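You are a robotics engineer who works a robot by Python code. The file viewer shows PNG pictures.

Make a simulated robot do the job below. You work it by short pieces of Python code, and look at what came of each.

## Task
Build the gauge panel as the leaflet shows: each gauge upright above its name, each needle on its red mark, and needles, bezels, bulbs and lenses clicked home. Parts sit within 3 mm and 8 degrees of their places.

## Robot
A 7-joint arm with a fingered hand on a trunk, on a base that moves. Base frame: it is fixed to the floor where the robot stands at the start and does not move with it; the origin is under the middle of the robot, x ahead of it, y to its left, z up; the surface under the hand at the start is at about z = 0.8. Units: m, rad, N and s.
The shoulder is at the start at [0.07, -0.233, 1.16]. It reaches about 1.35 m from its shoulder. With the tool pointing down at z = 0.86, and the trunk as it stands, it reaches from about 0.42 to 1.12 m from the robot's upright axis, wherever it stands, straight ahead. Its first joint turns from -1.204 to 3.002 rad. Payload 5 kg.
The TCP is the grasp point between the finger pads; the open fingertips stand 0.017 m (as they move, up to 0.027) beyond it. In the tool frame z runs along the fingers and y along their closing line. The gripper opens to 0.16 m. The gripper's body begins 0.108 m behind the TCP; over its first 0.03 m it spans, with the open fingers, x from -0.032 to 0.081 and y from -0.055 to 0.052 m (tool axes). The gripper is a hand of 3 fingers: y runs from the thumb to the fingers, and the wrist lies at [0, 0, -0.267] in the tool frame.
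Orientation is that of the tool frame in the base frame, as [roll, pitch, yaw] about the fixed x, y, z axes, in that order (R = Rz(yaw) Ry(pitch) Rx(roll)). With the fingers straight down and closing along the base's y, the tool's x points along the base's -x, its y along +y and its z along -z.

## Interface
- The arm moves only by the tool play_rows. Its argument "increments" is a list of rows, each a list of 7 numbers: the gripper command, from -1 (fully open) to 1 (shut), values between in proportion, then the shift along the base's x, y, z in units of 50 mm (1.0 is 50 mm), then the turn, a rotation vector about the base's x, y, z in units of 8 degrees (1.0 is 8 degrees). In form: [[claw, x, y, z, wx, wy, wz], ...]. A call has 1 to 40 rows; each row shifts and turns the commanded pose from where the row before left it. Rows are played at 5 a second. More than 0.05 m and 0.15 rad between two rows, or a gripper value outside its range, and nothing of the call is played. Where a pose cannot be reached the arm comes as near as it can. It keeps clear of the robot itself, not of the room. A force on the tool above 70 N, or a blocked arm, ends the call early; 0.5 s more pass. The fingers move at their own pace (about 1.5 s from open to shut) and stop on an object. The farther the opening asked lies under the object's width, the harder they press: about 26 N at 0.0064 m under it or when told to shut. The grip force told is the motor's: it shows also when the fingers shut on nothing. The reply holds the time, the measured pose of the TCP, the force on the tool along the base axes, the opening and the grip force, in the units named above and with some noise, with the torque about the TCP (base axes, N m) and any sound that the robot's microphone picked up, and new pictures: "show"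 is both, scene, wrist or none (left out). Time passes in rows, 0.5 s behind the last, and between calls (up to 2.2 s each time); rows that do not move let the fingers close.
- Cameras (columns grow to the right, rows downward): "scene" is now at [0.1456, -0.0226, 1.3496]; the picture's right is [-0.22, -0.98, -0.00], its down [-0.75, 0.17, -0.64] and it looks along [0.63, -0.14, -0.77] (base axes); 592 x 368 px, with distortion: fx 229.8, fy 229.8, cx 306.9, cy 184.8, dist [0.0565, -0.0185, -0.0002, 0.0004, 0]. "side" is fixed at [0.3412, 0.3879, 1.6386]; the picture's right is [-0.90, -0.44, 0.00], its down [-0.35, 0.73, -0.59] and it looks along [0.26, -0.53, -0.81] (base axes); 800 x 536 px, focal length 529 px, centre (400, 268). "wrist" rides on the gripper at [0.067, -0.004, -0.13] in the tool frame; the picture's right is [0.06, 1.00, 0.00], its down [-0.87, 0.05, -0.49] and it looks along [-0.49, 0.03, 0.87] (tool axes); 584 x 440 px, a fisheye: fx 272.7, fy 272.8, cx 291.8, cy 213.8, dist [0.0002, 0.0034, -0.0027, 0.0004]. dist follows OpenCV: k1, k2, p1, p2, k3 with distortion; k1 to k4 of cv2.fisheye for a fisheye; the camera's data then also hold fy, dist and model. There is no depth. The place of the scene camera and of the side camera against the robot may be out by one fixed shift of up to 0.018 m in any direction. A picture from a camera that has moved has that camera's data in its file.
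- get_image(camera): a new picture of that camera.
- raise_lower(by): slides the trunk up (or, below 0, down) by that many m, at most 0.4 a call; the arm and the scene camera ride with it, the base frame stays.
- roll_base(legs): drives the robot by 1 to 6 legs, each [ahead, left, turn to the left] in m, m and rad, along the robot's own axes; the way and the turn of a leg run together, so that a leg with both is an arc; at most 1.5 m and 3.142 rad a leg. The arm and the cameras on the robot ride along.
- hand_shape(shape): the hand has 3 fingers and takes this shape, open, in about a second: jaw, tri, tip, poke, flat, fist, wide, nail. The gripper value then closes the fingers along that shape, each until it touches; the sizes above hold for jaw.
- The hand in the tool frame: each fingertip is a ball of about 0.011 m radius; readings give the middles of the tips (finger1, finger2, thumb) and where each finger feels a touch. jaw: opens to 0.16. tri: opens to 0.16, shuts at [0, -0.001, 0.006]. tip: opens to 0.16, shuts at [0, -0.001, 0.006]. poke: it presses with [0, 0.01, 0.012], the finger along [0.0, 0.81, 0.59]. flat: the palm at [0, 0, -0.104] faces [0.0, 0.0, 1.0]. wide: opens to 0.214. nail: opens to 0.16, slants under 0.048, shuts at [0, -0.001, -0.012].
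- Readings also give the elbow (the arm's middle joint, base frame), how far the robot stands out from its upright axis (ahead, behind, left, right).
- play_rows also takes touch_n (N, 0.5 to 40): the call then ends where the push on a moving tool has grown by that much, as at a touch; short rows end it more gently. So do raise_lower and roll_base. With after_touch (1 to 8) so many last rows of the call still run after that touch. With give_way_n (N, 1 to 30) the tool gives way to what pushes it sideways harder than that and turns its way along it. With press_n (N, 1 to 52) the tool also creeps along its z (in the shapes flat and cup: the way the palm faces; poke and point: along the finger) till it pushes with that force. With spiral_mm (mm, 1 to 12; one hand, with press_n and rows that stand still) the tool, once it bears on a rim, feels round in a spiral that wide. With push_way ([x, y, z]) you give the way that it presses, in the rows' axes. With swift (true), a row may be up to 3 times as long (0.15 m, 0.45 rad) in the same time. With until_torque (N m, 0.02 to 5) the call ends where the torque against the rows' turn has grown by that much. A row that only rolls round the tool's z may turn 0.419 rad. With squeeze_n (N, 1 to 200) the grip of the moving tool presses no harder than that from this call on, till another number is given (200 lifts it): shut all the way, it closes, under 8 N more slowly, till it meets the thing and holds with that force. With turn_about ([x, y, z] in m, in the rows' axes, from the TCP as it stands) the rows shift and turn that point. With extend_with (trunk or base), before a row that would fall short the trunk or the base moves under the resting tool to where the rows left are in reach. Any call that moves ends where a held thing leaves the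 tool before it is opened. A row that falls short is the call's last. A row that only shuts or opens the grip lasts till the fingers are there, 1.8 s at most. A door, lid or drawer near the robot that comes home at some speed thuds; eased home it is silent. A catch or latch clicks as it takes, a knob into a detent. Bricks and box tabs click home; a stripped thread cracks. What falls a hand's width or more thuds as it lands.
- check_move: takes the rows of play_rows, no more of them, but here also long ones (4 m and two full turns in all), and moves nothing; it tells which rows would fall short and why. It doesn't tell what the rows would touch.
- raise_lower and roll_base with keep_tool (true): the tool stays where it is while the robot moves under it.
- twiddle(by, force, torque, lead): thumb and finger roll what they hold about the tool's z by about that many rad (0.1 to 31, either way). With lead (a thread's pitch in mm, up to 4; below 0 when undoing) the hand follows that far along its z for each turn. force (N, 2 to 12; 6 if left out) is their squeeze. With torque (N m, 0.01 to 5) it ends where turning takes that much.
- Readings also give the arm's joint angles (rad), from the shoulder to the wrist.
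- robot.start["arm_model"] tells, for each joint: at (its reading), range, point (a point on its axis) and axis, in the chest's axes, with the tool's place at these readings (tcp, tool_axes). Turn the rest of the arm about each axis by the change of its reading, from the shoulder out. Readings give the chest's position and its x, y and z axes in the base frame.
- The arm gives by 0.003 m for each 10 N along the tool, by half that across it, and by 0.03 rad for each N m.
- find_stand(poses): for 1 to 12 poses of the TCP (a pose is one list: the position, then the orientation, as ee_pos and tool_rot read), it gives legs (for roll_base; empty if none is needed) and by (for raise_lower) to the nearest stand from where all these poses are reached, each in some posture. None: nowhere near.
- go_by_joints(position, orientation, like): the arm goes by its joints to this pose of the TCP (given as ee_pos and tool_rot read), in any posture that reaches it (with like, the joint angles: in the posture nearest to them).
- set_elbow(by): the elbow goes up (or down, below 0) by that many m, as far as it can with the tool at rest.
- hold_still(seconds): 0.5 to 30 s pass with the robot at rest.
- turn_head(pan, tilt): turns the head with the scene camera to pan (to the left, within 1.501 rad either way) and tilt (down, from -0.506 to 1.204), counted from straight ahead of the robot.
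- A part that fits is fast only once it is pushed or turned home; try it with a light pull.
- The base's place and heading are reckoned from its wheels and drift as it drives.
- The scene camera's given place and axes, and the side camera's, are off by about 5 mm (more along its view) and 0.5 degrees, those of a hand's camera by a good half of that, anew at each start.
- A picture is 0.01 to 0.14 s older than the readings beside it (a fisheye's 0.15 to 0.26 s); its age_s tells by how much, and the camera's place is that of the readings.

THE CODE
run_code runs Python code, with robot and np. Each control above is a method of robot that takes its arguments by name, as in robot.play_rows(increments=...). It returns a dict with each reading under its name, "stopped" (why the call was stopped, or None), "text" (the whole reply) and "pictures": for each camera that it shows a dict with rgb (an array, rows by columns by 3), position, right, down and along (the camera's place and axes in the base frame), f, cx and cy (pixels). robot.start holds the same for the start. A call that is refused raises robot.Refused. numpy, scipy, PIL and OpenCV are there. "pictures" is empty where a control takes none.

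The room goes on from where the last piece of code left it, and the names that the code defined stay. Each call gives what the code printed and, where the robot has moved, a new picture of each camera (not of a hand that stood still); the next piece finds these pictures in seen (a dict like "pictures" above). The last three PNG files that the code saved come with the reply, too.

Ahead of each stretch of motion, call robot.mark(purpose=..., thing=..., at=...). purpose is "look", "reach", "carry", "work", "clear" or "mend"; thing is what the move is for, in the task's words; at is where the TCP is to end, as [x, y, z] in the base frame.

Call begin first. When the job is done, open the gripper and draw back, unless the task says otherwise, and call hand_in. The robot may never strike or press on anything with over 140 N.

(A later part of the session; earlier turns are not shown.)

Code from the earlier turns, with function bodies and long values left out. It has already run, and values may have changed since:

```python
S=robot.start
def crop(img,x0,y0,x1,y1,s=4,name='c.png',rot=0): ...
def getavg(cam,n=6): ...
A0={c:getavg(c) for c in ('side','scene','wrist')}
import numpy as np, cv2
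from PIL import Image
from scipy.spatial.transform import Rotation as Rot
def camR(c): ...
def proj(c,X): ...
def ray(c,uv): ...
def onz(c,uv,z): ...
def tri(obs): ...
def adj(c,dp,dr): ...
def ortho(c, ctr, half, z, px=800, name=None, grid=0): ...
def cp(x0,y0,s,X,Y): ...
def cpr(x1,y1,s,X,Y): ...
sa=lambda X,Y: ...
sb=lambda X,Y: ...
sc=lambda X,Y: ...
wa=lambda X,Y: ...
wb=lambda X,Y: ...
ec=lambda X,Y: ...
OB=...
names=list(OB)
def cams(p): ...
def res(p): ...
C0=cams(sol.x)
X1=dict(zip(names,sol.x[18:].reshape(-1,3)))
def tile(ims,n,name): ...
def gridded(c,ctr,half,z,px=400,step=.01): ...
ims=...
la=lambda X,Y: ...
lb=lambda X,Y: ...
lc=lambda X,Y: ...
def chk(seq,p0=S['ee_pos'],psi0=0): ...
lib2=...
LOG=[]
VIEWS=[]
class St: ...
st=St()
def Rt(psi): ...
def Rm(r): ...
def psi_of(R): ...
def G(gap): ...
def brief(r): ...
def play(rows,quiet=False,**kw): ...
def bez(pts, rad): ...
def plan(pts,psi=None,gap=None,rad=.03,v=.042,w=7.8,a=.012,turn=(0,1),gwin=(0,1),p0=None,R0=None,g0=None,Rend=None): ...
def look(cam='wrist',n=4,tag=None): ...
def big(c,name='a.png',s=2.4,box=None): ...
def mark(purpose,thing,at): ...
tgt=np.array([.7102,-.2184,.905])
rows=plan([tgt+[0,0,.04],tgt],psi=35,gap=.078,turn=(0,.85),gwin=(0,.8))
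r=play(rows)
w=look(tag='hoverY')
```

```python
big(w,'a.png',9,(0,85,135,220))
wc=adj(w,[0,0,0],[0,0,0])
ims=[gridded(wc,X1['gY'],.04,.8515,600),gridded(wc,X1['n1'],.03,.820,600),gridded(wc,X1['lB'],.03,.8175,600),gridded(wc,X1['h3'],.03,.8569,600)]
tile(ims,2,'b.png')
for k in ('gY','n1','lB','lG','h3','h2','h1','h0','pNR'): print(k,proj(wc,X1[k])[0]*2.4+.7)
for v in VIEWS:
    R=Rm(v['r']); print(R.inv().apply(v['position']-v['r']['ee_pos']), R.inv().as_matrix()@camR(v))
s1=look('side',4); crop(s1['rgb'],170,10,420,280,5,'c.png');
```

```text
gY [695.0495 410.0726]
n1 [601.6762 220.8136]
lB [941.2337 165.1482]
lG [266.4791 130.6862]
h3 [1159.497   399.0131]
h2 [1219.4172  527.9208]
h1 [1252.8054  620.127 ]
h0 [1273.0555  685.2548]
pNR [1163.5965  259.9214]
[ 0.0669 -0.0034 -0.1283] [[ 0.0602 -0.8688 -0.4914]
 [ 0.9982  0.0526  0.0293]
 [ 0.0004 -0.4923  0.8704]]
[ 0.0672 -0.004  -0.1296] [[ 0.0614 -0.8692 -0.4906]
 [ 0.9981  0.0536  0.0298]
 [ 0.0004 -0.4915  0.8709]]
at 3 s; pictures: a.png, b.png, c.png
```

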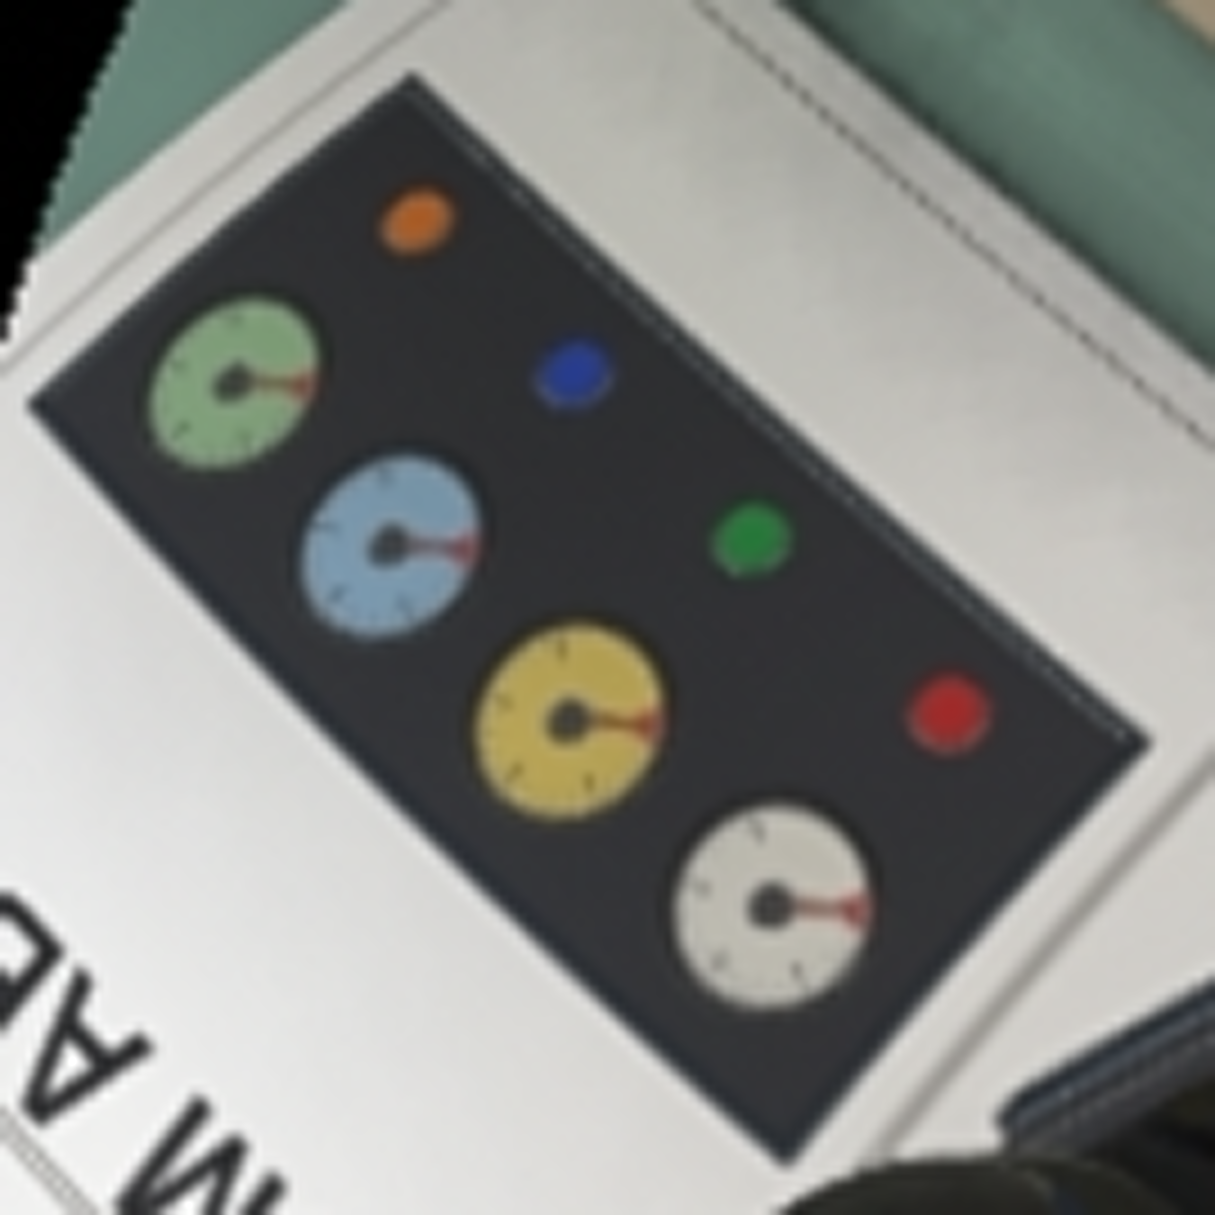

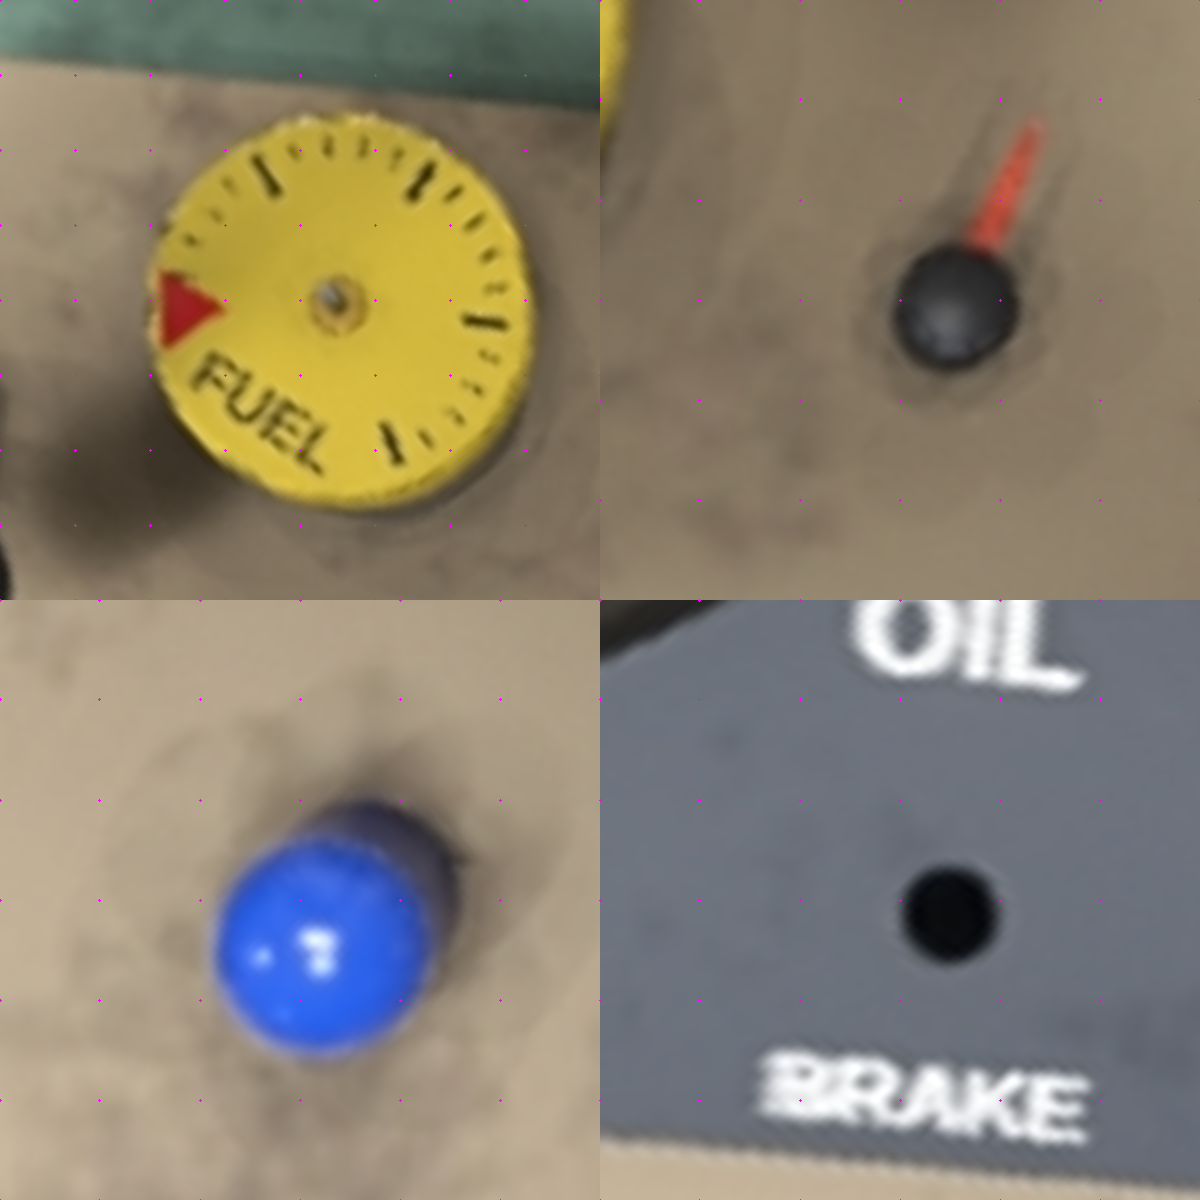

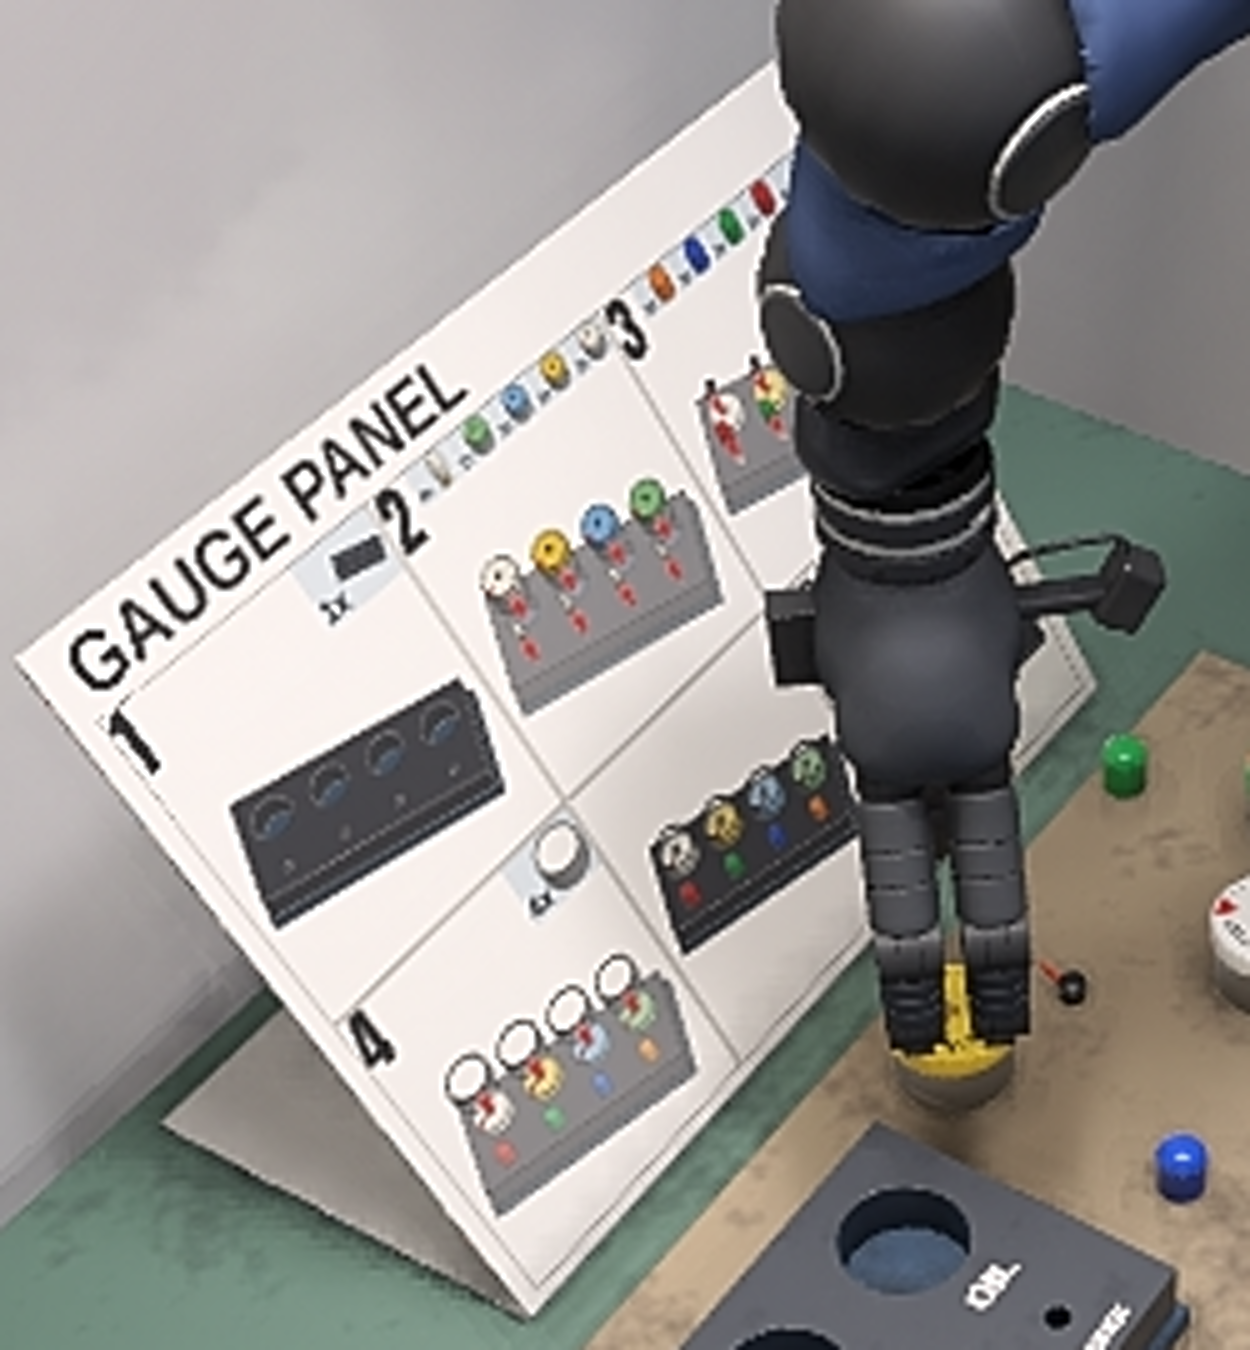

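```python
lib3='''
from scipy.ndimage import map_coordinates, gaussian_filter
from scipy.optimize import least_squares, minimize
def samp(c,X,img=None):
    uv=proj(c,X.reshape(-1,3)); img=c['rgb'] if img is None else img
    if img.ndim==2: return map_coordinates(img.astype(np.float32),[uv[:,1],uv[:,0]],order=1,mode='nearest').reshape(X.shape[:-1])
    return np.stack([map_coordinates(img[...,k].astype(np.float32),[uv[:,1],uv[:,0]],order=1,mode='nearest') for k in range(3)],-1).reshape(X.shape)
def circ(c,ctr,z,r,dr=.002,arc=(0,360),n=72,sign=0,fixr=False,it=2,ret=False,chan=None):
    ctr=np.array(ctr[:2],float)
    for k in range(it):
        an=np.radians(np.linspace(arc[0],arc[1],n,endpoint=False)); rs=np.linspace(max(r-dr,1e-4),r+dr,61)
        D=np.stack([np.cos(an),np.sin(an)],1); X=np.zeros((n,61,3)); X[...,:2]=ctr+D[:,None]*rs[None,:,None]; X[...,2]=z
        V=samp(c,X); V=gaussian_filter(V,(0,3,0),mode='nearest'); g=np.gradient(V,axis=1)
        if chan is not None: g=np.maximum(g@np.array(chan,float),0)
        else: g=np.linalg.norm(g,axis=2) if sign==0 else np.maximum(sign*g.mean(2),0)
        j=g.argmax(1); gm=g.max(1); wt=np.maximum(g-.6*gm[:,None],0)*(np.abs(np.arange(61)[None]-j[:,None])<14); rr=(wt*rs).sum(1)/np.maximum(wt.sum(1),1e-9)
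        ok=(j>1)&(j<59)&(gm>.25*np.median(gm)); E=(ctr+D*rr[:,None])[ok]
        f=(lambda p:np.linalg.norm(E-p[:2],axis=1)-(r if fixr else p[2]))
        s=least_squares(f,[*ctr,r],loss='cauchy',f_scale=.0002,x_scale=.001); ctr=s.x[:2]
        if not fixr: r=s.x[2]
    out=np.array([*ctr,z]),r,float(np.median(np.abs(s.fun)))
    return (*out,E) if ret else out
TK=np.array([a for a in np.linspace(-125,125,21)])
def dialpts(p,R=.026,tilt=None):
    # p: x,y,z,up(deg); points on the ticks and beside them
    on=[];off=[]
    for i,a in enumerate(TK[:-1]):
        maj=i%5==0
        if i==19: continue
        for rr in (np.linspace(.70,.85,5) if maj else np.linspace(.79,.85,2)):
            for L,da in ((on,0),(off,-6.25),(off,6.25)):
                t=np.radians(p[3]+a+da); L.append([rr*R*np.cos(t),rr*R*np.sin(t),0])
    on=np.array(on);off=np.array(off)
    if tilt is not None: on=Rot.from_rotvec([tilt[0],tilt[1],0]).apply(on);off=Rot.from_rotvec([tilt[0],tilt[1],0]).apply(off)
    return on+p[:3],off+p[:3]
def dial(c,ctr,up,R=.026,search=.003,fitz=False,dup=5):
    g=np.log(c['rgb'].astype(np.float32).mean(2)+10); g=cv2.resize(g,None,fx=1,fy=1)
    from scipy.ndimage import spline_filter
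    gs=spline_filter(gaussian_filter(g,.4),3)
    def val(X): uv=proj(c,X); return map_coordinates(gs,[uv[:,1],uv[:,0]],order=3,prefilter=False,mode='nearest')
    def sc(p,RR):
        on,off=dialpts(p,RR); d=val(on)-val(off).reshape(-1,2).mean(1); return np.clip(d,-.6,.1).mean()
    best=min(((sc(np.array([ctr[0]+dx,ctr[1]+dy,ctr[2],up+da]),R),dx,dy,da) for dx in np.arange(-search,search+1e-6,.0006) for dy in np.arange(-search,search+1e-6,.0006) for da in np.arange(-dup,dup+.1,2.5)))
    f=lambda q:sc(np.array([ctr[0]+q[0]/1000,ctr[1]+q[1]/1000,ctr[2],up+q[2]*3]),R)
    x0=np.array([best[1]*1000,best[2]*1000,best[3]/3])
    s=minimize(f,x0,method='Nelder-Mead',options=dict(initial_simplex=np.vstack([x0,x0+.3*np.eye(3)]),xatol=.005,fatol=1e-6))
    return np.array([ctr[0]+s.x[0]/1000,ctr[1]+s.x[1]/1000,ctr[2]]),up+s.x[2]*3,s.fun
'''
open('lib3.py','w').write(lib3); exec(lib3)
v0,v1=VIEWS[0],VIEWS[1]; sd=A0['side']; sn=A0['scene']
OBS=[]  # (view, name, uv, sigma)
for n in names:
    for c,uv in OB[n].items(): OBS.append([{'side':sd,'scene':sn,'wrist':v0}[c],n,uv,.4 if n[0] not in 'lzb' else .7])
def setobs(v,n,uv,s):
    for o in OBS:
        if o[0] is v and o[1]==n: o[2]=np.array(uv);o[3]=s;return
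    OBS.append([v,n,np.array(uv),s])
for i in range(4):
    for v,cc in ((sd,C0['side']),(v0,C0['wrist'])):
        p,rr,e=circ(cc,X1['H%d'%i],.8569,.0248,.003); print('H',i,p,rr,e); setobs(v,'H%d'%i,proj(cc,p)[0],.2)
    p,rr,e=circ(C0['side'],X1['h%d'%i],.8569,.0048,.003,sign=1); print('h',i,p,rr,e); setobs(sd,'h%d'%i,proj(C0['side'],p)[0],.15)
wv=lambda X,Y:cp(0,0,2.4,X,Y)
for n,uv in (('h3',wv(1156,386)),('h2',wv(1218,519)),('h1',wv(1253,613)),('h0',wv(1273,681))):
    p,rr,e=circ(v1,onz(v1,uv,.8569),.8569,.0048,.003,sign=1); print(n,p,rr,e); setobs(v1,n,proj(v1,p)[0],.15)
p,up,e=dial(v1,[.7096,-.2236,.8515],-33.6,R=.0255); print(p,up,e); setobs(v1,'fY',proj(v1,p)[0],.1)
p,up,e=dial(C0['wrist'],[.7102,-.2184,.8515],-33.6); print(p,up,e); setobs(v0,'fY',proj(C0['wrist'],p)[0],.2)
p,up,e=dial(C0['side'],[.7102,-.2184,.8515],-33.6); print(p,up,e); setobs(sd,'fY',proj(C0['side'],p)[0],.2)
setobs(v1,'n1',wv(590,209),.5); setobs(v1,'pNR',wv(1151,245),.5); setobs(v1,'mY',wv(741,438),.5)
setobs(v1,'lB',wv(928,152),.8); setobs(v1,'lG',wv(262,123),.8); setobs(v1,'gB',wv(1362,660),.8)
setobs(v1,'LBR',wv(160,161),.5);setobs(v1,'LBL',wv(853,714),.5)
for v,a,b in ((sd,la(995,685),la(430,1315)),(sn,lb(1020,820),lb(133,905)),(v0,lc(862,998),lc(47,988))): setobs(v,'LBR',a,.7);setobs(v,'LBL',b,.7)
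GROUPS=[['pFL','pFR','pNL','pNR','h0','h1','h2','h3','H0','H1','H2','H3'],['gY','gW','gG','gB'],['n1','n2','n3','n4'],['z0','z1','z2','z3'],['bFR','bFL'],['lG','lB','lR','lO'],['b0','b1','b2','b3'],['mY','mW','mG','mB','fY']]
lib4='''
def he(c,h): 
    R=camR(c); return adj(c,R@h[:3],R@h[3:6])
def BA(verbose=True,sp=.0004,sr=.0012):
    global HE,CS,CN,XP,VC
    ns=sorted({o[1] for o in OBS}); vs=[]
    for o in OBS:
        if o[0] is not sd and o[0] is not sn and not any(o[0] is v for v in vs): vs.append(o[0])
    allv=[sd,sn]+vs; nv=len(vs); ix={n:i for i,n in enumerate(ns)}
    per=[[o for o in OBS if o[0] is v] for v in allv]
    I=[np.array([ix[o[1]] for o in p]) for p in per];U=[np.array([o[2] for o in p]) for p in per];W=[np.array([o[3] for o in p])[:,None] for p in per]
    X0=np.array([tri([(o[0],o[2]) for o in OBS if o[1]==n]) if sum(o[1]==n for o in OBS)>1 else XP[n] for n in ns])
    k=18+6*nv
    def cs(p): return [adj(sd,p[0:3],p[3:6]),adj(sn,p[6:9],p[9:12])]+[adj(he(v,p[12:18]),p[18+6*i:21+6*i],p[21+6*i:24+6*i]) for i,v in enumerate(vs)]
    def res(p):
        C=cs(p);X=p[k:].reshape(-1,3)
        r=[((proj(c,X[i])-u)/w).ravel() for c,i,u,w in zip(C,I,U,W)]
        r+=[p[0:3]/.012,p[3:6]/.008,p[6:9]/.012,p[9:12]/.008,p[12:15]/.003,p[15:18]/.005,(p[18:k].reshape(-1,6)/np.array([sp]*3+[sr]*3)).ravel()]
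        for g in GROUPS:
            z=X[[ix[n] for n in g if n in ix],2]
            if len(z): r.append((z-z.mean())/.0002)
        r.append(np.array(EXTRA(dict(zip(ns,X)),p[12:18]),float))
        return np.concatenate(r)
    s=least_squares(res,np.r_[np.zeros(k),X0.ravel()],loss='soft_l1',f_scale=2,x_scale=.001)
    HE=s.x[12:18];C=cs(s.x);CS,CN=C[:2];XP=dict(zip(ns,s.x[k:].reshape(-1,3)));VC=C[2:]
    cov=np.linalg.pinv(s.jac.T@s.jac); sg=np.sqrt(np.diag(cov))
    if verbose:
        print('HE',HE,'+-',sg[12:18]);print('side',s.x[:6],'scene',s.x[6:12])
        for i,v in enumerate(vs): print(v['tag'],s.x[18+6*i:24+6*i]*1000,'rms px %.2f'%np.sqrt(np.mean((proj(C[2+i],s.x[k:].reshape(-1,3)[I[2+i]])-U[2+i])**2)))
    return dict(zip(ns,sg[k:].reshape(-1,3)))
def EXTRA(D,h): return []
'''
open('lib4.py','w').write(lib4); exec(lib4)
sg=BA()
for n in XP: print(n,XP[n],sg[n]*1000)
```

```text
H 0 [0.6899 0.1152 0.8569] 0.024703221425139803 0.00017334846510596094
H 0 [0.6896 0.1156 0.8569] 0.024790122810827285 0.00012989744783539411
h 0 [0.6233 0.1211 0.8569] 0.004707539570355278 0.00017639632859439746
H 1 [0.6834 0.0407 0.8569] 0.02448975554440839 0.00025596463850825237
H 1 [0.6831 0.041  0.8569] 0.024999110123365965 0.000159775587843098
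h 1 [0.6166 0.0465 0.8569] 0.0046741262440986794 0.00017113064100423517
H 2 [ 0.6765 -0.0339  0.8569] 0.02447123751365111 0.00021023973955284873
H 2 [ 0.6762 -0.0332  0.8569] 0.02490350877530128 0.00013041600019585847
h 2 [ 0.6098 -0.0279  0.8569] 0.004526755471224091 0.0001350125342295186
H 3 [ 0.6699 -0.1084  0.8569] 0.024474626911432883 0.00025484207285791753
H 3 [ 0.6693 -0.108   0.8569] 0.0246848860104298 0.00013901981166191194
h 3 [ 0.6033 -0.1023  0.8569] 0.004596591091206113 0.00017027231323107515
h3 [ 0.6019 -0.1073  0.8569] 0.004731112550519497 6.897658307682478e-05
h2 [ 0.6088 -0.0327  0.8569] 0.004683514938803648 8.796827719971057e-05
h1 [0.6154 0.0418 0.8569] 0.004635708831112067 0.0001998138962570413
h0 [0.6224 0.1165 0.8569] 0.004521805958768739 0.0003990707656967309
[ 0.7095 -0.2236  0.8515] -33.77351940685678 -0.41573559752305334
[ 0.71   -0.2192  0.8515] -33.78742952910231 -0.16409886064327836
[ 0.7105 -0.2192  0.8515] -33.39787199718206 -0.22237003481346485
HE [-0.0006  0.0036  0.0018  0.0058  0.0028 -0.0006] +- [0.0019 0.0026 0.0028 0.0031 0.0024 0.0031]
side [-0.0087 -0.0085 -0.0038  0.003   0.004   0.0003] scene [-0.008  -0.0041  0.0031  0.0005  0.0024 -0.0082]
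start [ 0.0086 -0.0699  0.1325  0.3948  0.0569  0.793 ] rms px 0.20
hoverY [ 0.0089  0.0835 -0.1318 -0.3756  0.0301 -0.6698] rms px 0.61
H0 [0.6912 0.1151 0.855 ] [2.5987 2.2008 3.4485]
H1 [0.6847 0.0401 0.855 ] [2.4906 2.0485 3.4472]
H2 [ 0.6778 -0.0348  0.855 ] [2.4084 1.9394 3.4466]
H3 [ 0.671  -0.11    0.8551] [2.3524 1.8801 3.4465]
LBL [ 0.8011 -0.0458  0.8087] [2.11   1.8166 3.6749]
LBR [ 0.7676 -0.4603  0.8067] [2.4727 3.6544 4.6879]
b0 [ 0.5494 -0.3237  0.8335] [3.125  3.244  4.2852]
b1 [ 0.5456 -0.3624  0.8335] [3.1511 3.3953 4.2854]
b2 [ 0.5419 -0.4024  0.8335] [3.1824 3.5634 4.2855]
b3 [ 0.5386 -0.4415  0.8335] [3.2175 3.7453 4.2857]
bFL [0.7972 0.2508 0.8146] [2.8499 2.5886 3.8765]
bFR [ 0.7307 -0.4967  0.8146] [2.4416 3.271  3.8802]
fY [ 0.7122 -0.2216  0.8501] [2.0998 1.7604 3.4759]
gB [0.5554 0.2296 0.8501] [3.2393 2.7734 3.541 ]
gG [ 0.6432 -0.4136  0.8502] [2.5721 2.5716 3.544 ]
gW [ 0.618  -0.325   0.8502] [2.498  2.2549 3.5404]
gY [ 0.7123 -0.2216  0.8502] [2.1884 1.9317 3.5417]
h0 [0.6241 0.121  0.855 ] [2.8021 2.3459 3.4493]
h1 [0.6172 0.0459 0.8551] [2.7155 2.214  3.4416]
h2 [ 0.6105 -0.029   0.8551] [2.6551 2.1177 3.4354]
h3 [ 0.6037 -0.1041  0.8551] [2.6255 2.0554 3.4338]
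lB [ 0.6039 -0.2087  0.8246] [2.6521 2.086  3.6272]
lG [ 0.7241 -0.4019  0.8246] [2.1861 2.3983 3.631 ]
lO [0.4882 0.2146 0.8246] [3.4878 2.9479 3.631 ]
lR [0.6116 0.2185 0.8246] [3.1165 2.7058 3.6287]
mB [0.5477 0.2487 0.8502] [3.2901 2.8344 3.482 ]
mG [ 0.6628 -0.4073  0.8501] [2.4879 2.4166 3.483 ]
mW [ 0.6385 -0.3211  0.8502] [2.424  2.1314 3.4821]
mY [ 0.7115 -0.1999  0.8502] [2.1479 1.7872 3.4804]
n1 [ 0.6881 -0.2791  0.819 ] [2.2266 1.9242 3.5937]
n2 [ 0.5845 -0.4009  0.819 ] [2.7138 2.6407 3.5972]
n3 [0.6711 0.2381 0.819 ] [2.9348 2.606  3.5943]
n4 [0.6481 0.2099 0.819 ] [2.936  2.5609 3.594 ]
pFL [0.7348 0.1529 0.855 ] [2.5892 2.2535 3.447 ]
pFR [ 0.708  -0.1552  0.855 ] [2.2291 1.8499 3.4463]
pNL [0.6017 0.1642 0.855 ] [3.0084 2.553  3.4461]
pNR [ 0.5747 -0.1431  0.8549] [2.7592 2.1471 3.4448]
z0 [0.7399 0.2028 0.8362] [2.7812 2.477  3.7459]
z1 [0.511  0.1204 0.8362] [3.307  2.7395 3.7506]
z2 [ 0.4958 -0.3419  0.8362] [3.1863 3.045  3.7519]
z3 [ 0.4822 -0.4161  0.8362] [3.2641 3.2917 3.752 ]
at 3 s; pictures: none, as the robot has not moved
```

```python
TC=np.array([.0670,-.0038,-.1295]); RC=np.array([[.0608,-.869,-.491],[.9981,.053,.0295],[.0004,-.492,.8707]]); U_,_,V_=np.linalg.svd(RC); RC=U_@V_
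def toolpose(v):
    R=camR(v)@RC.T; return v['position']-R@TC,R
def ballring(c,X,r,n=48):
    d=X-c['position'];L=np.linalg.norm(d);d=d/L;a=np.cross(d,[.3,.5,.1]);a/=np.linalg.norm(a);b=np.cross(d,a);t=np.linspace(0,2*np.pi,n)
    return X-d*r*r/L+r*np.sqrt(1-(r/L)**2)*(np.cos(t)[:,None]*a+np.sin(t)[:,None]*b)
def overlay(c,curves,box,s=6,name=None,gamma=1,pts=True):
    x0,y0,x1,y1=box; im=c['rgb'][y0:y1,x0:x1]
    im=(255*(im/255.)**gamma).astype(np.uint8); im=cv2.resize(im,None,fx=s,fy=s,interpolation=cv2.INTER_CUBIC)
    for X,col in curves:
        uv=(proj(c,X)-[x0,y0]+.5)*s-.5
        for u in uv:
            if np.all(np.abs(u)<5000): cv2.circle(im,(int(round(u[0])),int(round(u[1]))),1,col,-1)
    if name: Image.fromarray(im).save(name)
    return im
def tipcurves(v,col=(255,0,0),c=None):
    p,R=toolpose(v); return [(ballring(c or v,p+R@np.array(t),.011),col) for t in v['r']['fingertips']]
overlay(he(v1,HE),tipcurves(v1),(160,140,420,270),6,'a.png',.5)
overlay(v1,tipcurves(v1,(0,255,0)),(160,140,420,270),6,'b.png',.5)
overlay(v0,tipcurves(v0,(0,255,0)),(80,140,500,270),3.7,'c.png',.5);
```

```text
at 3 s; pictures: a.png, b.png, c.png
```

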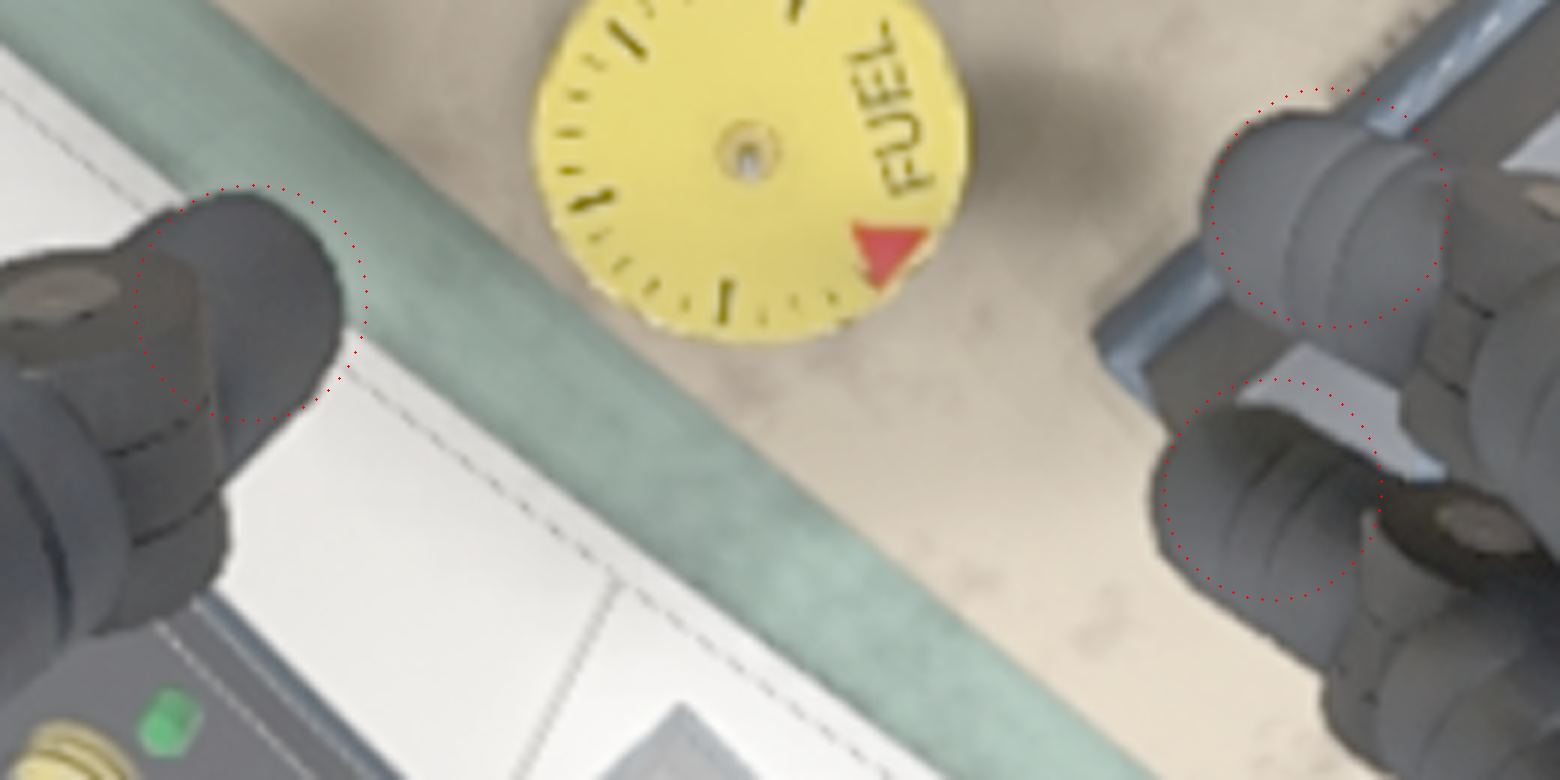

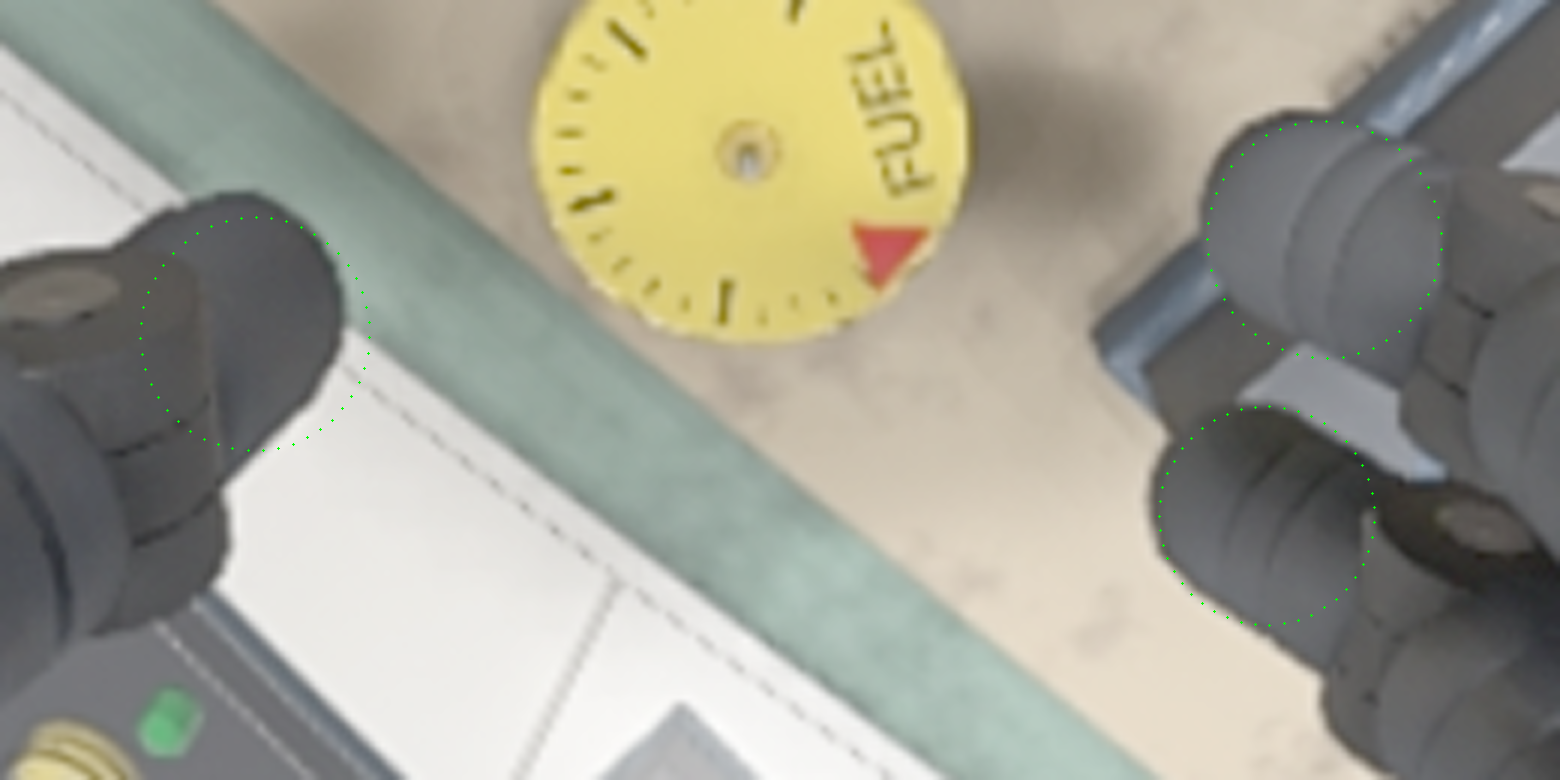

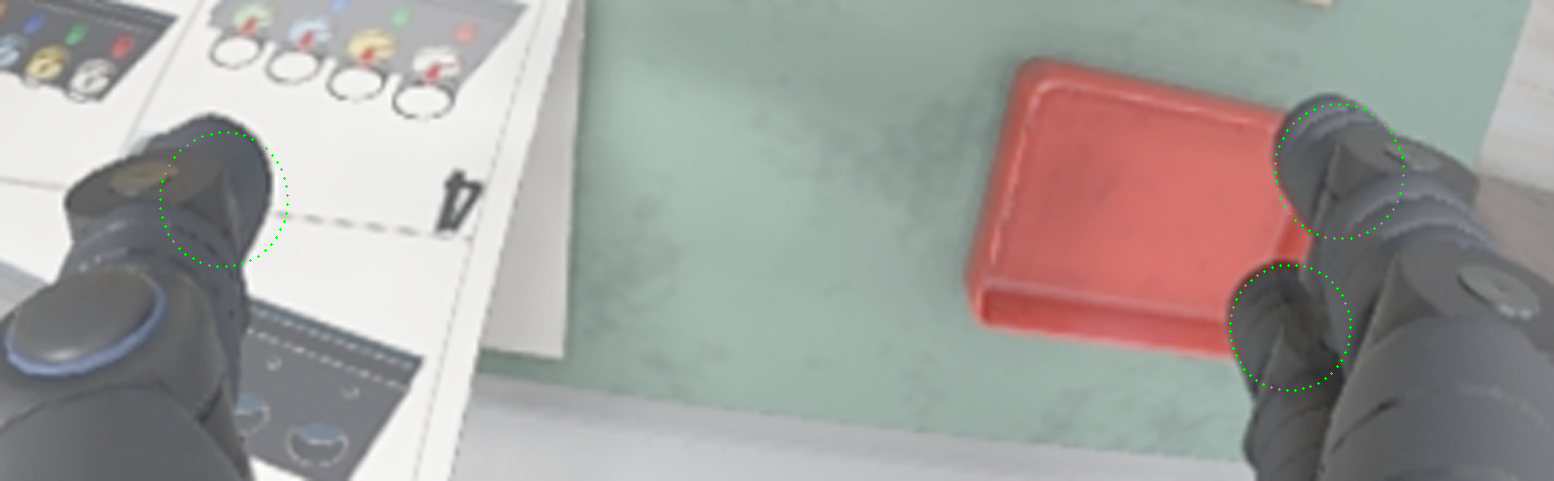

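```python
p_,R_=toolpose(v1)
TIPW=[p_+R_@np.array(t) for t in v1['r']['fingertips']]
TIPU=proj(v1,TIPW)+np.array([[-7,-10],[-8,-2],[-22,-26]])/6
def EXTRA(D,h): return ((proj(he(v1,h),TIPW)-TIPU)/1.5).ravel()
sg=BA()
for n in ('fY','h0','h1','h3','H1','bFR'): print(n,XP[n],sg[n]*1000)
def tcp(v=None):
    v=v or look(n=1); return toolpose(v)[0]
print(tcp(v1), st.r['ee_pos'])
c=he(v1,HE); p,up,e=dial(c,XP['fY'],-33.6); print(p,up,e)
psi=35; yv=Rt(psi).apply([0,1,0])
tgt=np.array([p[0],p[1],p[2]+.0025])-.001*yv
rows=plan([tgt],psi=35,gap=.070,v=.02,a=.008,p0=tcp(v1)); print(np.array(rows),tgt)
r=play(rows)
v2=look(tag='atY'); print(tcp(v2)); big(v2,'a.png',2.4)
```

```text
HE [ 0.0008  0.0021  0.0022  0.0068  0.0029 -0.0013] +- [0.0007 0.0007 0.0014 0.003  0.0023 0.0023]
side [-0.0116 -0.0062 -0.0038  0.0026  0.0039  0.0007] scene [-0.0112 -0.003   0.0028  0.0001  0.0026 -0.0081]
start [-0.0652 -0.0887  0.1804  0.305   0.2524  0.753 ] rms px 0.20
hoverY [ 0.0885  0.0988 -0.1792 -0.2167 -0.0959 -0.8518] rms px 0.61
fY [ 0.7106 -0.2211  0.8482] [0.7688 0.7488 1.4526]
h0 [0.622  0.1224 0.8532] [1.2055 1.0668 1.4324]
h1 [0.6152 0.0471 0.8532] [1.0823 0.9843 1.4249]
h3 [ 0.6017 -0.1032  0.8533] [0.9291 0.8768 1.4207]
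H1 [0.6829 0.0413 0.8532] [1.0217 0.8453 1.4352]
bFR [ 0.7293 -0.4971  0.8126] [1.6052 2.5534 2.1313]
[ 0.709  -0.2174  0.9053] [0.7091, -0.2171, 0.9052]
[ 0.7106 -0.221   0.8482] -33.68270172583932 -0.4210777713260464
[[ 0.0291  0.0026 -0.0055 -0.0669  0.0003 -0.0002  0.001 ]
 [ 0.044   0.0072 -0.0149 -0.1823  0.001  -0.0006  0.0035]
 [ 0.075   0.0117 -0.0243 -0.2968  0.002  -0.0013  0.0073]
 [ 0.106   0.0117 -0.0243 -0.2968  0.002  -0.0013  0.0073]
 [ 0.1209  0.0072 -0.0149 -0.1823  0.001  -0.0006  0.0035]
 [ 0.125   0.0026 -0.0055 -0.0669  0.0003 -0.0002  0.001 ]] [ 0.7111 -0.2218  0.8507]
t 5.0 pos [0.711, -0.222, 0.8518] psi 35.27 tilt [-0.13  0.09] F [0.7, 0.0, 0.5] M [0.06, 0.01, 0.04] gap 0.0701 grip 0.0 stop None
    fingertips: [[0.0153, 0.0461, 0.0064], [-0.0155, 0.0454, 0.0063], [-0.0002, -0.0475, 0.0048]]
    joint angles: [2.077, 0.665, -2.166, 1.976, -1.176, 0.253, 0.628]
    joints allow a turn about the tool's z of: [2.443, -3.665]
[ 0.7114 -0.2215  0.8527]
at 5 s; pictures: scene, wrist, side, a.png
```

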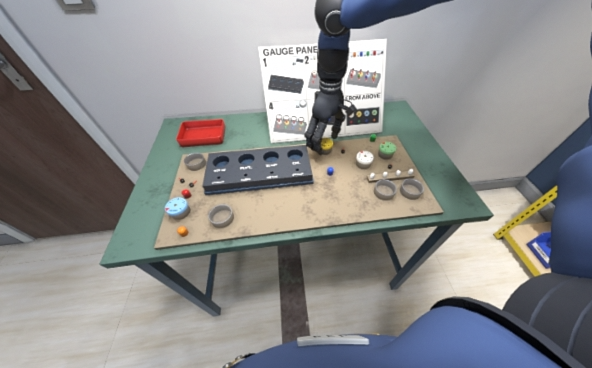

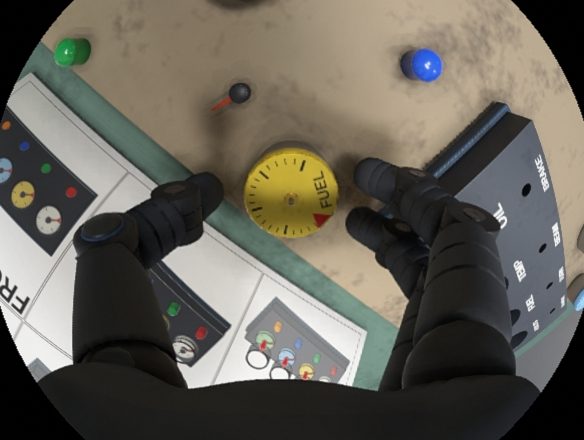

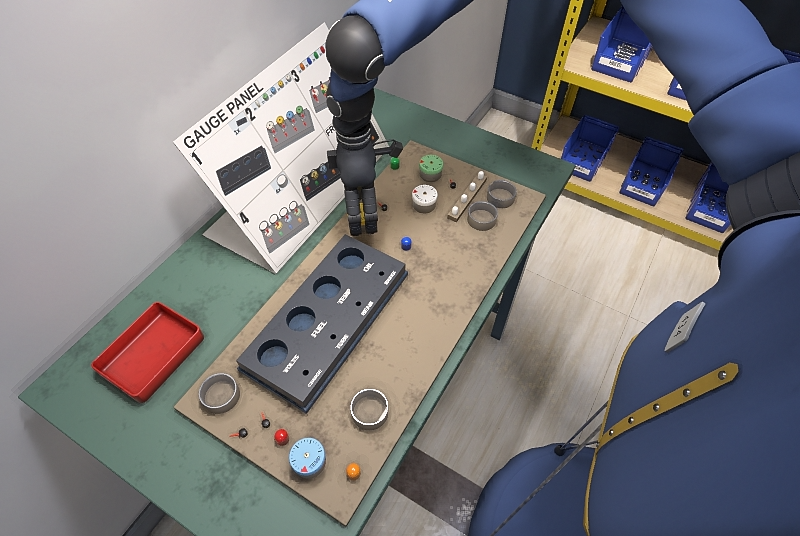

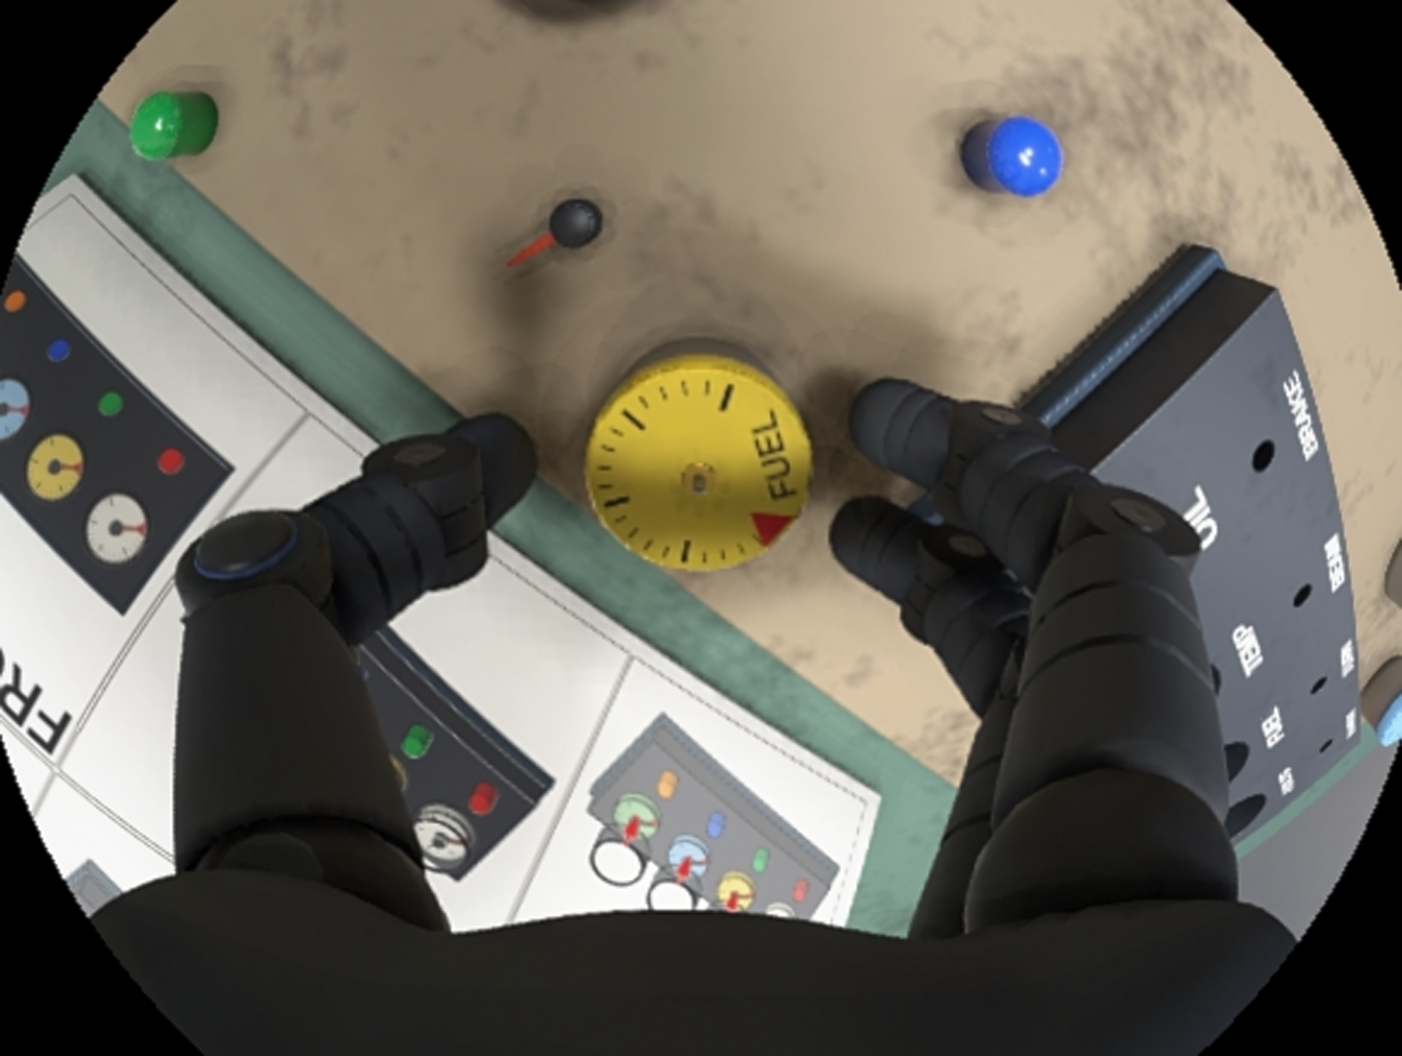

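```python
lib5='''
from scipy.ndimage import spline_filter
def dial2(c,ctr,up,R=.026,search=.003,dup=5,tilt=False):
    ctr,up,_=dial(c,ctr,up,R,search,dup=dup)
    g=np.log(c['rgb'].astype(np.float32).mean(2)+10); gs=spline_filter(gaussian_filter(g,.5),3)
    def val(X): uv=proj(c,X); return map_coordinates(gs,[uv[:,1],uv[:,0]],order=3,prefilter=False,mode='nearest')
    # radial darkness centroid of each tick, and tangential centroid
    P=[];A=[];M=[]
    for i,a in enumerate(TK[:-2]):
        maj=i%5==0; t=np.radians(up+a); e=np.array([np.cos(t),np.sin(t),0]); n=np.array([-e[1],e[0],0])
        rr=np.linspace(.56 if maj else .66,.94,30)*R; tt=np.linspace(-.0019,.0019,15)
        X=ctr+rr[:,None,None]*e+tt[None,:,None]*n; V=val(X.reshape(-1,3)).reshape(30,15)
        bg=np.percentile(V,75); Wt=np.maximum(bg-V-.35*(bg-V.min()),0)
        if bg-V.min()<.08: continue
        P.append((X*Wt[...,None]).sum((0,1))/Wt.sum());A.append(a);M.append(maj)
    P=np.array(P);A=np.array(A);M=np.array(M); uv=proj(c,P)
    def model(q):
        t=np.radians(q[2]+A); rr=np.where(M,q[3]*MAJ,q[3]*MIN); D=np.stack([rr*np.cos(t),rr*np.sin(t),0*t],1)
        if tilt: D=Rot.from_rotvec([q[4],q[5],0]).apply(D)
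        return D+[q[0],q[1],ctr[2]]
    s=least_squares(lambda q:((proj(c,model(q))-uv)*np.where(M,1.5,1)[:,None]).ravel(),[ctr[0],ctr[1],up,R]+([0,0] if tilt else []),loss='soft_l1',f_scale=.2,x_scale=[.001,.001,1,.001]+([.01,.01] if tilt else []))
    q=s.x; rad=np.linalg.norm(P[:,:2]-q[:2],axis=1)
    return dict(p=np.array([q[0],q[1],ctr[2]]),up=q[2],R=q[3],rms=float(np.sqrt(np.mean(s.fun**2))),n=len(P),maj=np.median(rad[M]),mn=np.median(rad[~M]) if (~M).any() else 0,tilt=np.degrees(q[4:]))
MAJ=.775;MIN=.83
def obsdial(v,c,d,name,s=.12):
    for k in range(4):
        t=np.radians(d['up']+90*k); setobs(v,name+str(k),proj(c,d['p']+d['R']*.8*np.array([np.cos(t),np.sin(t),0]))[0],s)
'''
open('lib5.py','w').write(lib5); exec(lib5)
for v in (v1,v2):
    c=he(v,HE); d=dial2(c,XP['fY'],-33.6,R=.0258); print(d); obsdial(v,c,d,'dY'); setobs(v,'fY',proj(c,d['p'])[0],.1)
c=he(v2,HE)
for n in ('h3','h2','h1'):
    p,rr,e=circ(c,XP[n],XP[n][2],.0048,.003,sign=1); print(n,p,rr,e); setobs(v2,n,proj(c,p)[0],.2)
setobs(v2,'LBR',wv(77,173),.5);setobs(v2,'LBL',wv(882,795),.5);setobs(v2,'pNR',wv(1277,290),.5);setobs(v2,'n1',wv(576,223),.5)
GROUPS[-1]+=['dY0','dY1','dY2','dY3']
OBS[:]=[o for o in OBS if not(o[0] is v1 and o[1] in('lB','lG','gB'))]
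sg=BA()
for n in ('fY','dY0','dY2','h0','h1','h3','H1','bFR','n1'): print(n,XP[n],sg[n]*1000)
overlay(he(v2,HE),tipcurves(v2),(160,130,420,270),6,'a.png',.6);
```

```text
{'p': array([ 0.7105, -0.221 ,  0.8482]), 'up': np.float64(-33.59998403069597), 'R': np.float64(0.025887951935991593), 'rms': 0.36942888584918127, 'n': 19, 'maj': np.float64(0.01992827097010687), 'mn': np.float64(0.021532293897191714), 'tilt': array([], dtype=float64)}
{'p': array([ 0.7111, -0.2205,  0.8482]), 'up': np.float64(-32.97678675237365), 'R': np.float64(0.025719288852183577), 'rms': 0.5312421832816822, 'n': 19, 'maj': np.float64(0.019926835395761393), 'mn': np.float64(0.021333534283276747), 'tilt': array([], dtype=float64)}
h3 [ 0.6008 -0.103   0.8533] 0.004834712497989144 7.021939171848388e-05
h2 [ 0.6069 -0.0271  0.8533] 0.0047719038888524344 0.00014740801401638042
h1 [0.6131 0.0488 0.8532] 0.004737298651985325 0.00034963654381583173
HE [ 0.0011  0.0019  0.0022  0.0055  0.0012 -0.0014] +- [0.0006 0.0007 0.0014 0.0027 0.0023 0.0023]
side [-0.0117 -0.0069 -0.0041  0.0027  0.0036  0.0013] scene [-0.0104 -0.003   0.0028 -0.0002  0.0029 -0.0078]
start [-0.0802 -0.0828  0.1598  0.7924  0.3694  1.7626] rms px 0.21
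hoverY [ 0.512   0.002  -0.0709  0.2728  0.0619  0.7304] rms px 0.25
atY [-0.3612  0.0916 -0.0851 -0.8944 -0.623  -6.5353] rms px 0.13
fY [ 0.711  -0.221   0.8485] [0.6972 0.7039 1.3776]
dY0 [ 0.7282 -0.2323  0.8485] [0.7123 0.6982 1.3952]
dY2 [ 0.6938 -0.2097  0.8484] [0.7034 0.724  1.3948]
h0 [0.6222 0.1221 0.8533] [1.1635 1.0284 1.3591]
h1 [0.6154 0.0469 0.8534] [1.0323 0.9618 1.3516]
h3 [ 0.602  -0.1034  0.8535] [0.8593 0.8611 1.3466]
H1 [0.6831 0.0412 0.8533] [0.9826 0.826  1.3626]
bFR [ 0.7298 -0.4971  0.8128] [1.5439 2.4911 2.0803]
n1 [ 0.6869 -0.2787  0.8172] [0.7752 0.8189 1.4994]
at 5 s; pictures: a.png
```

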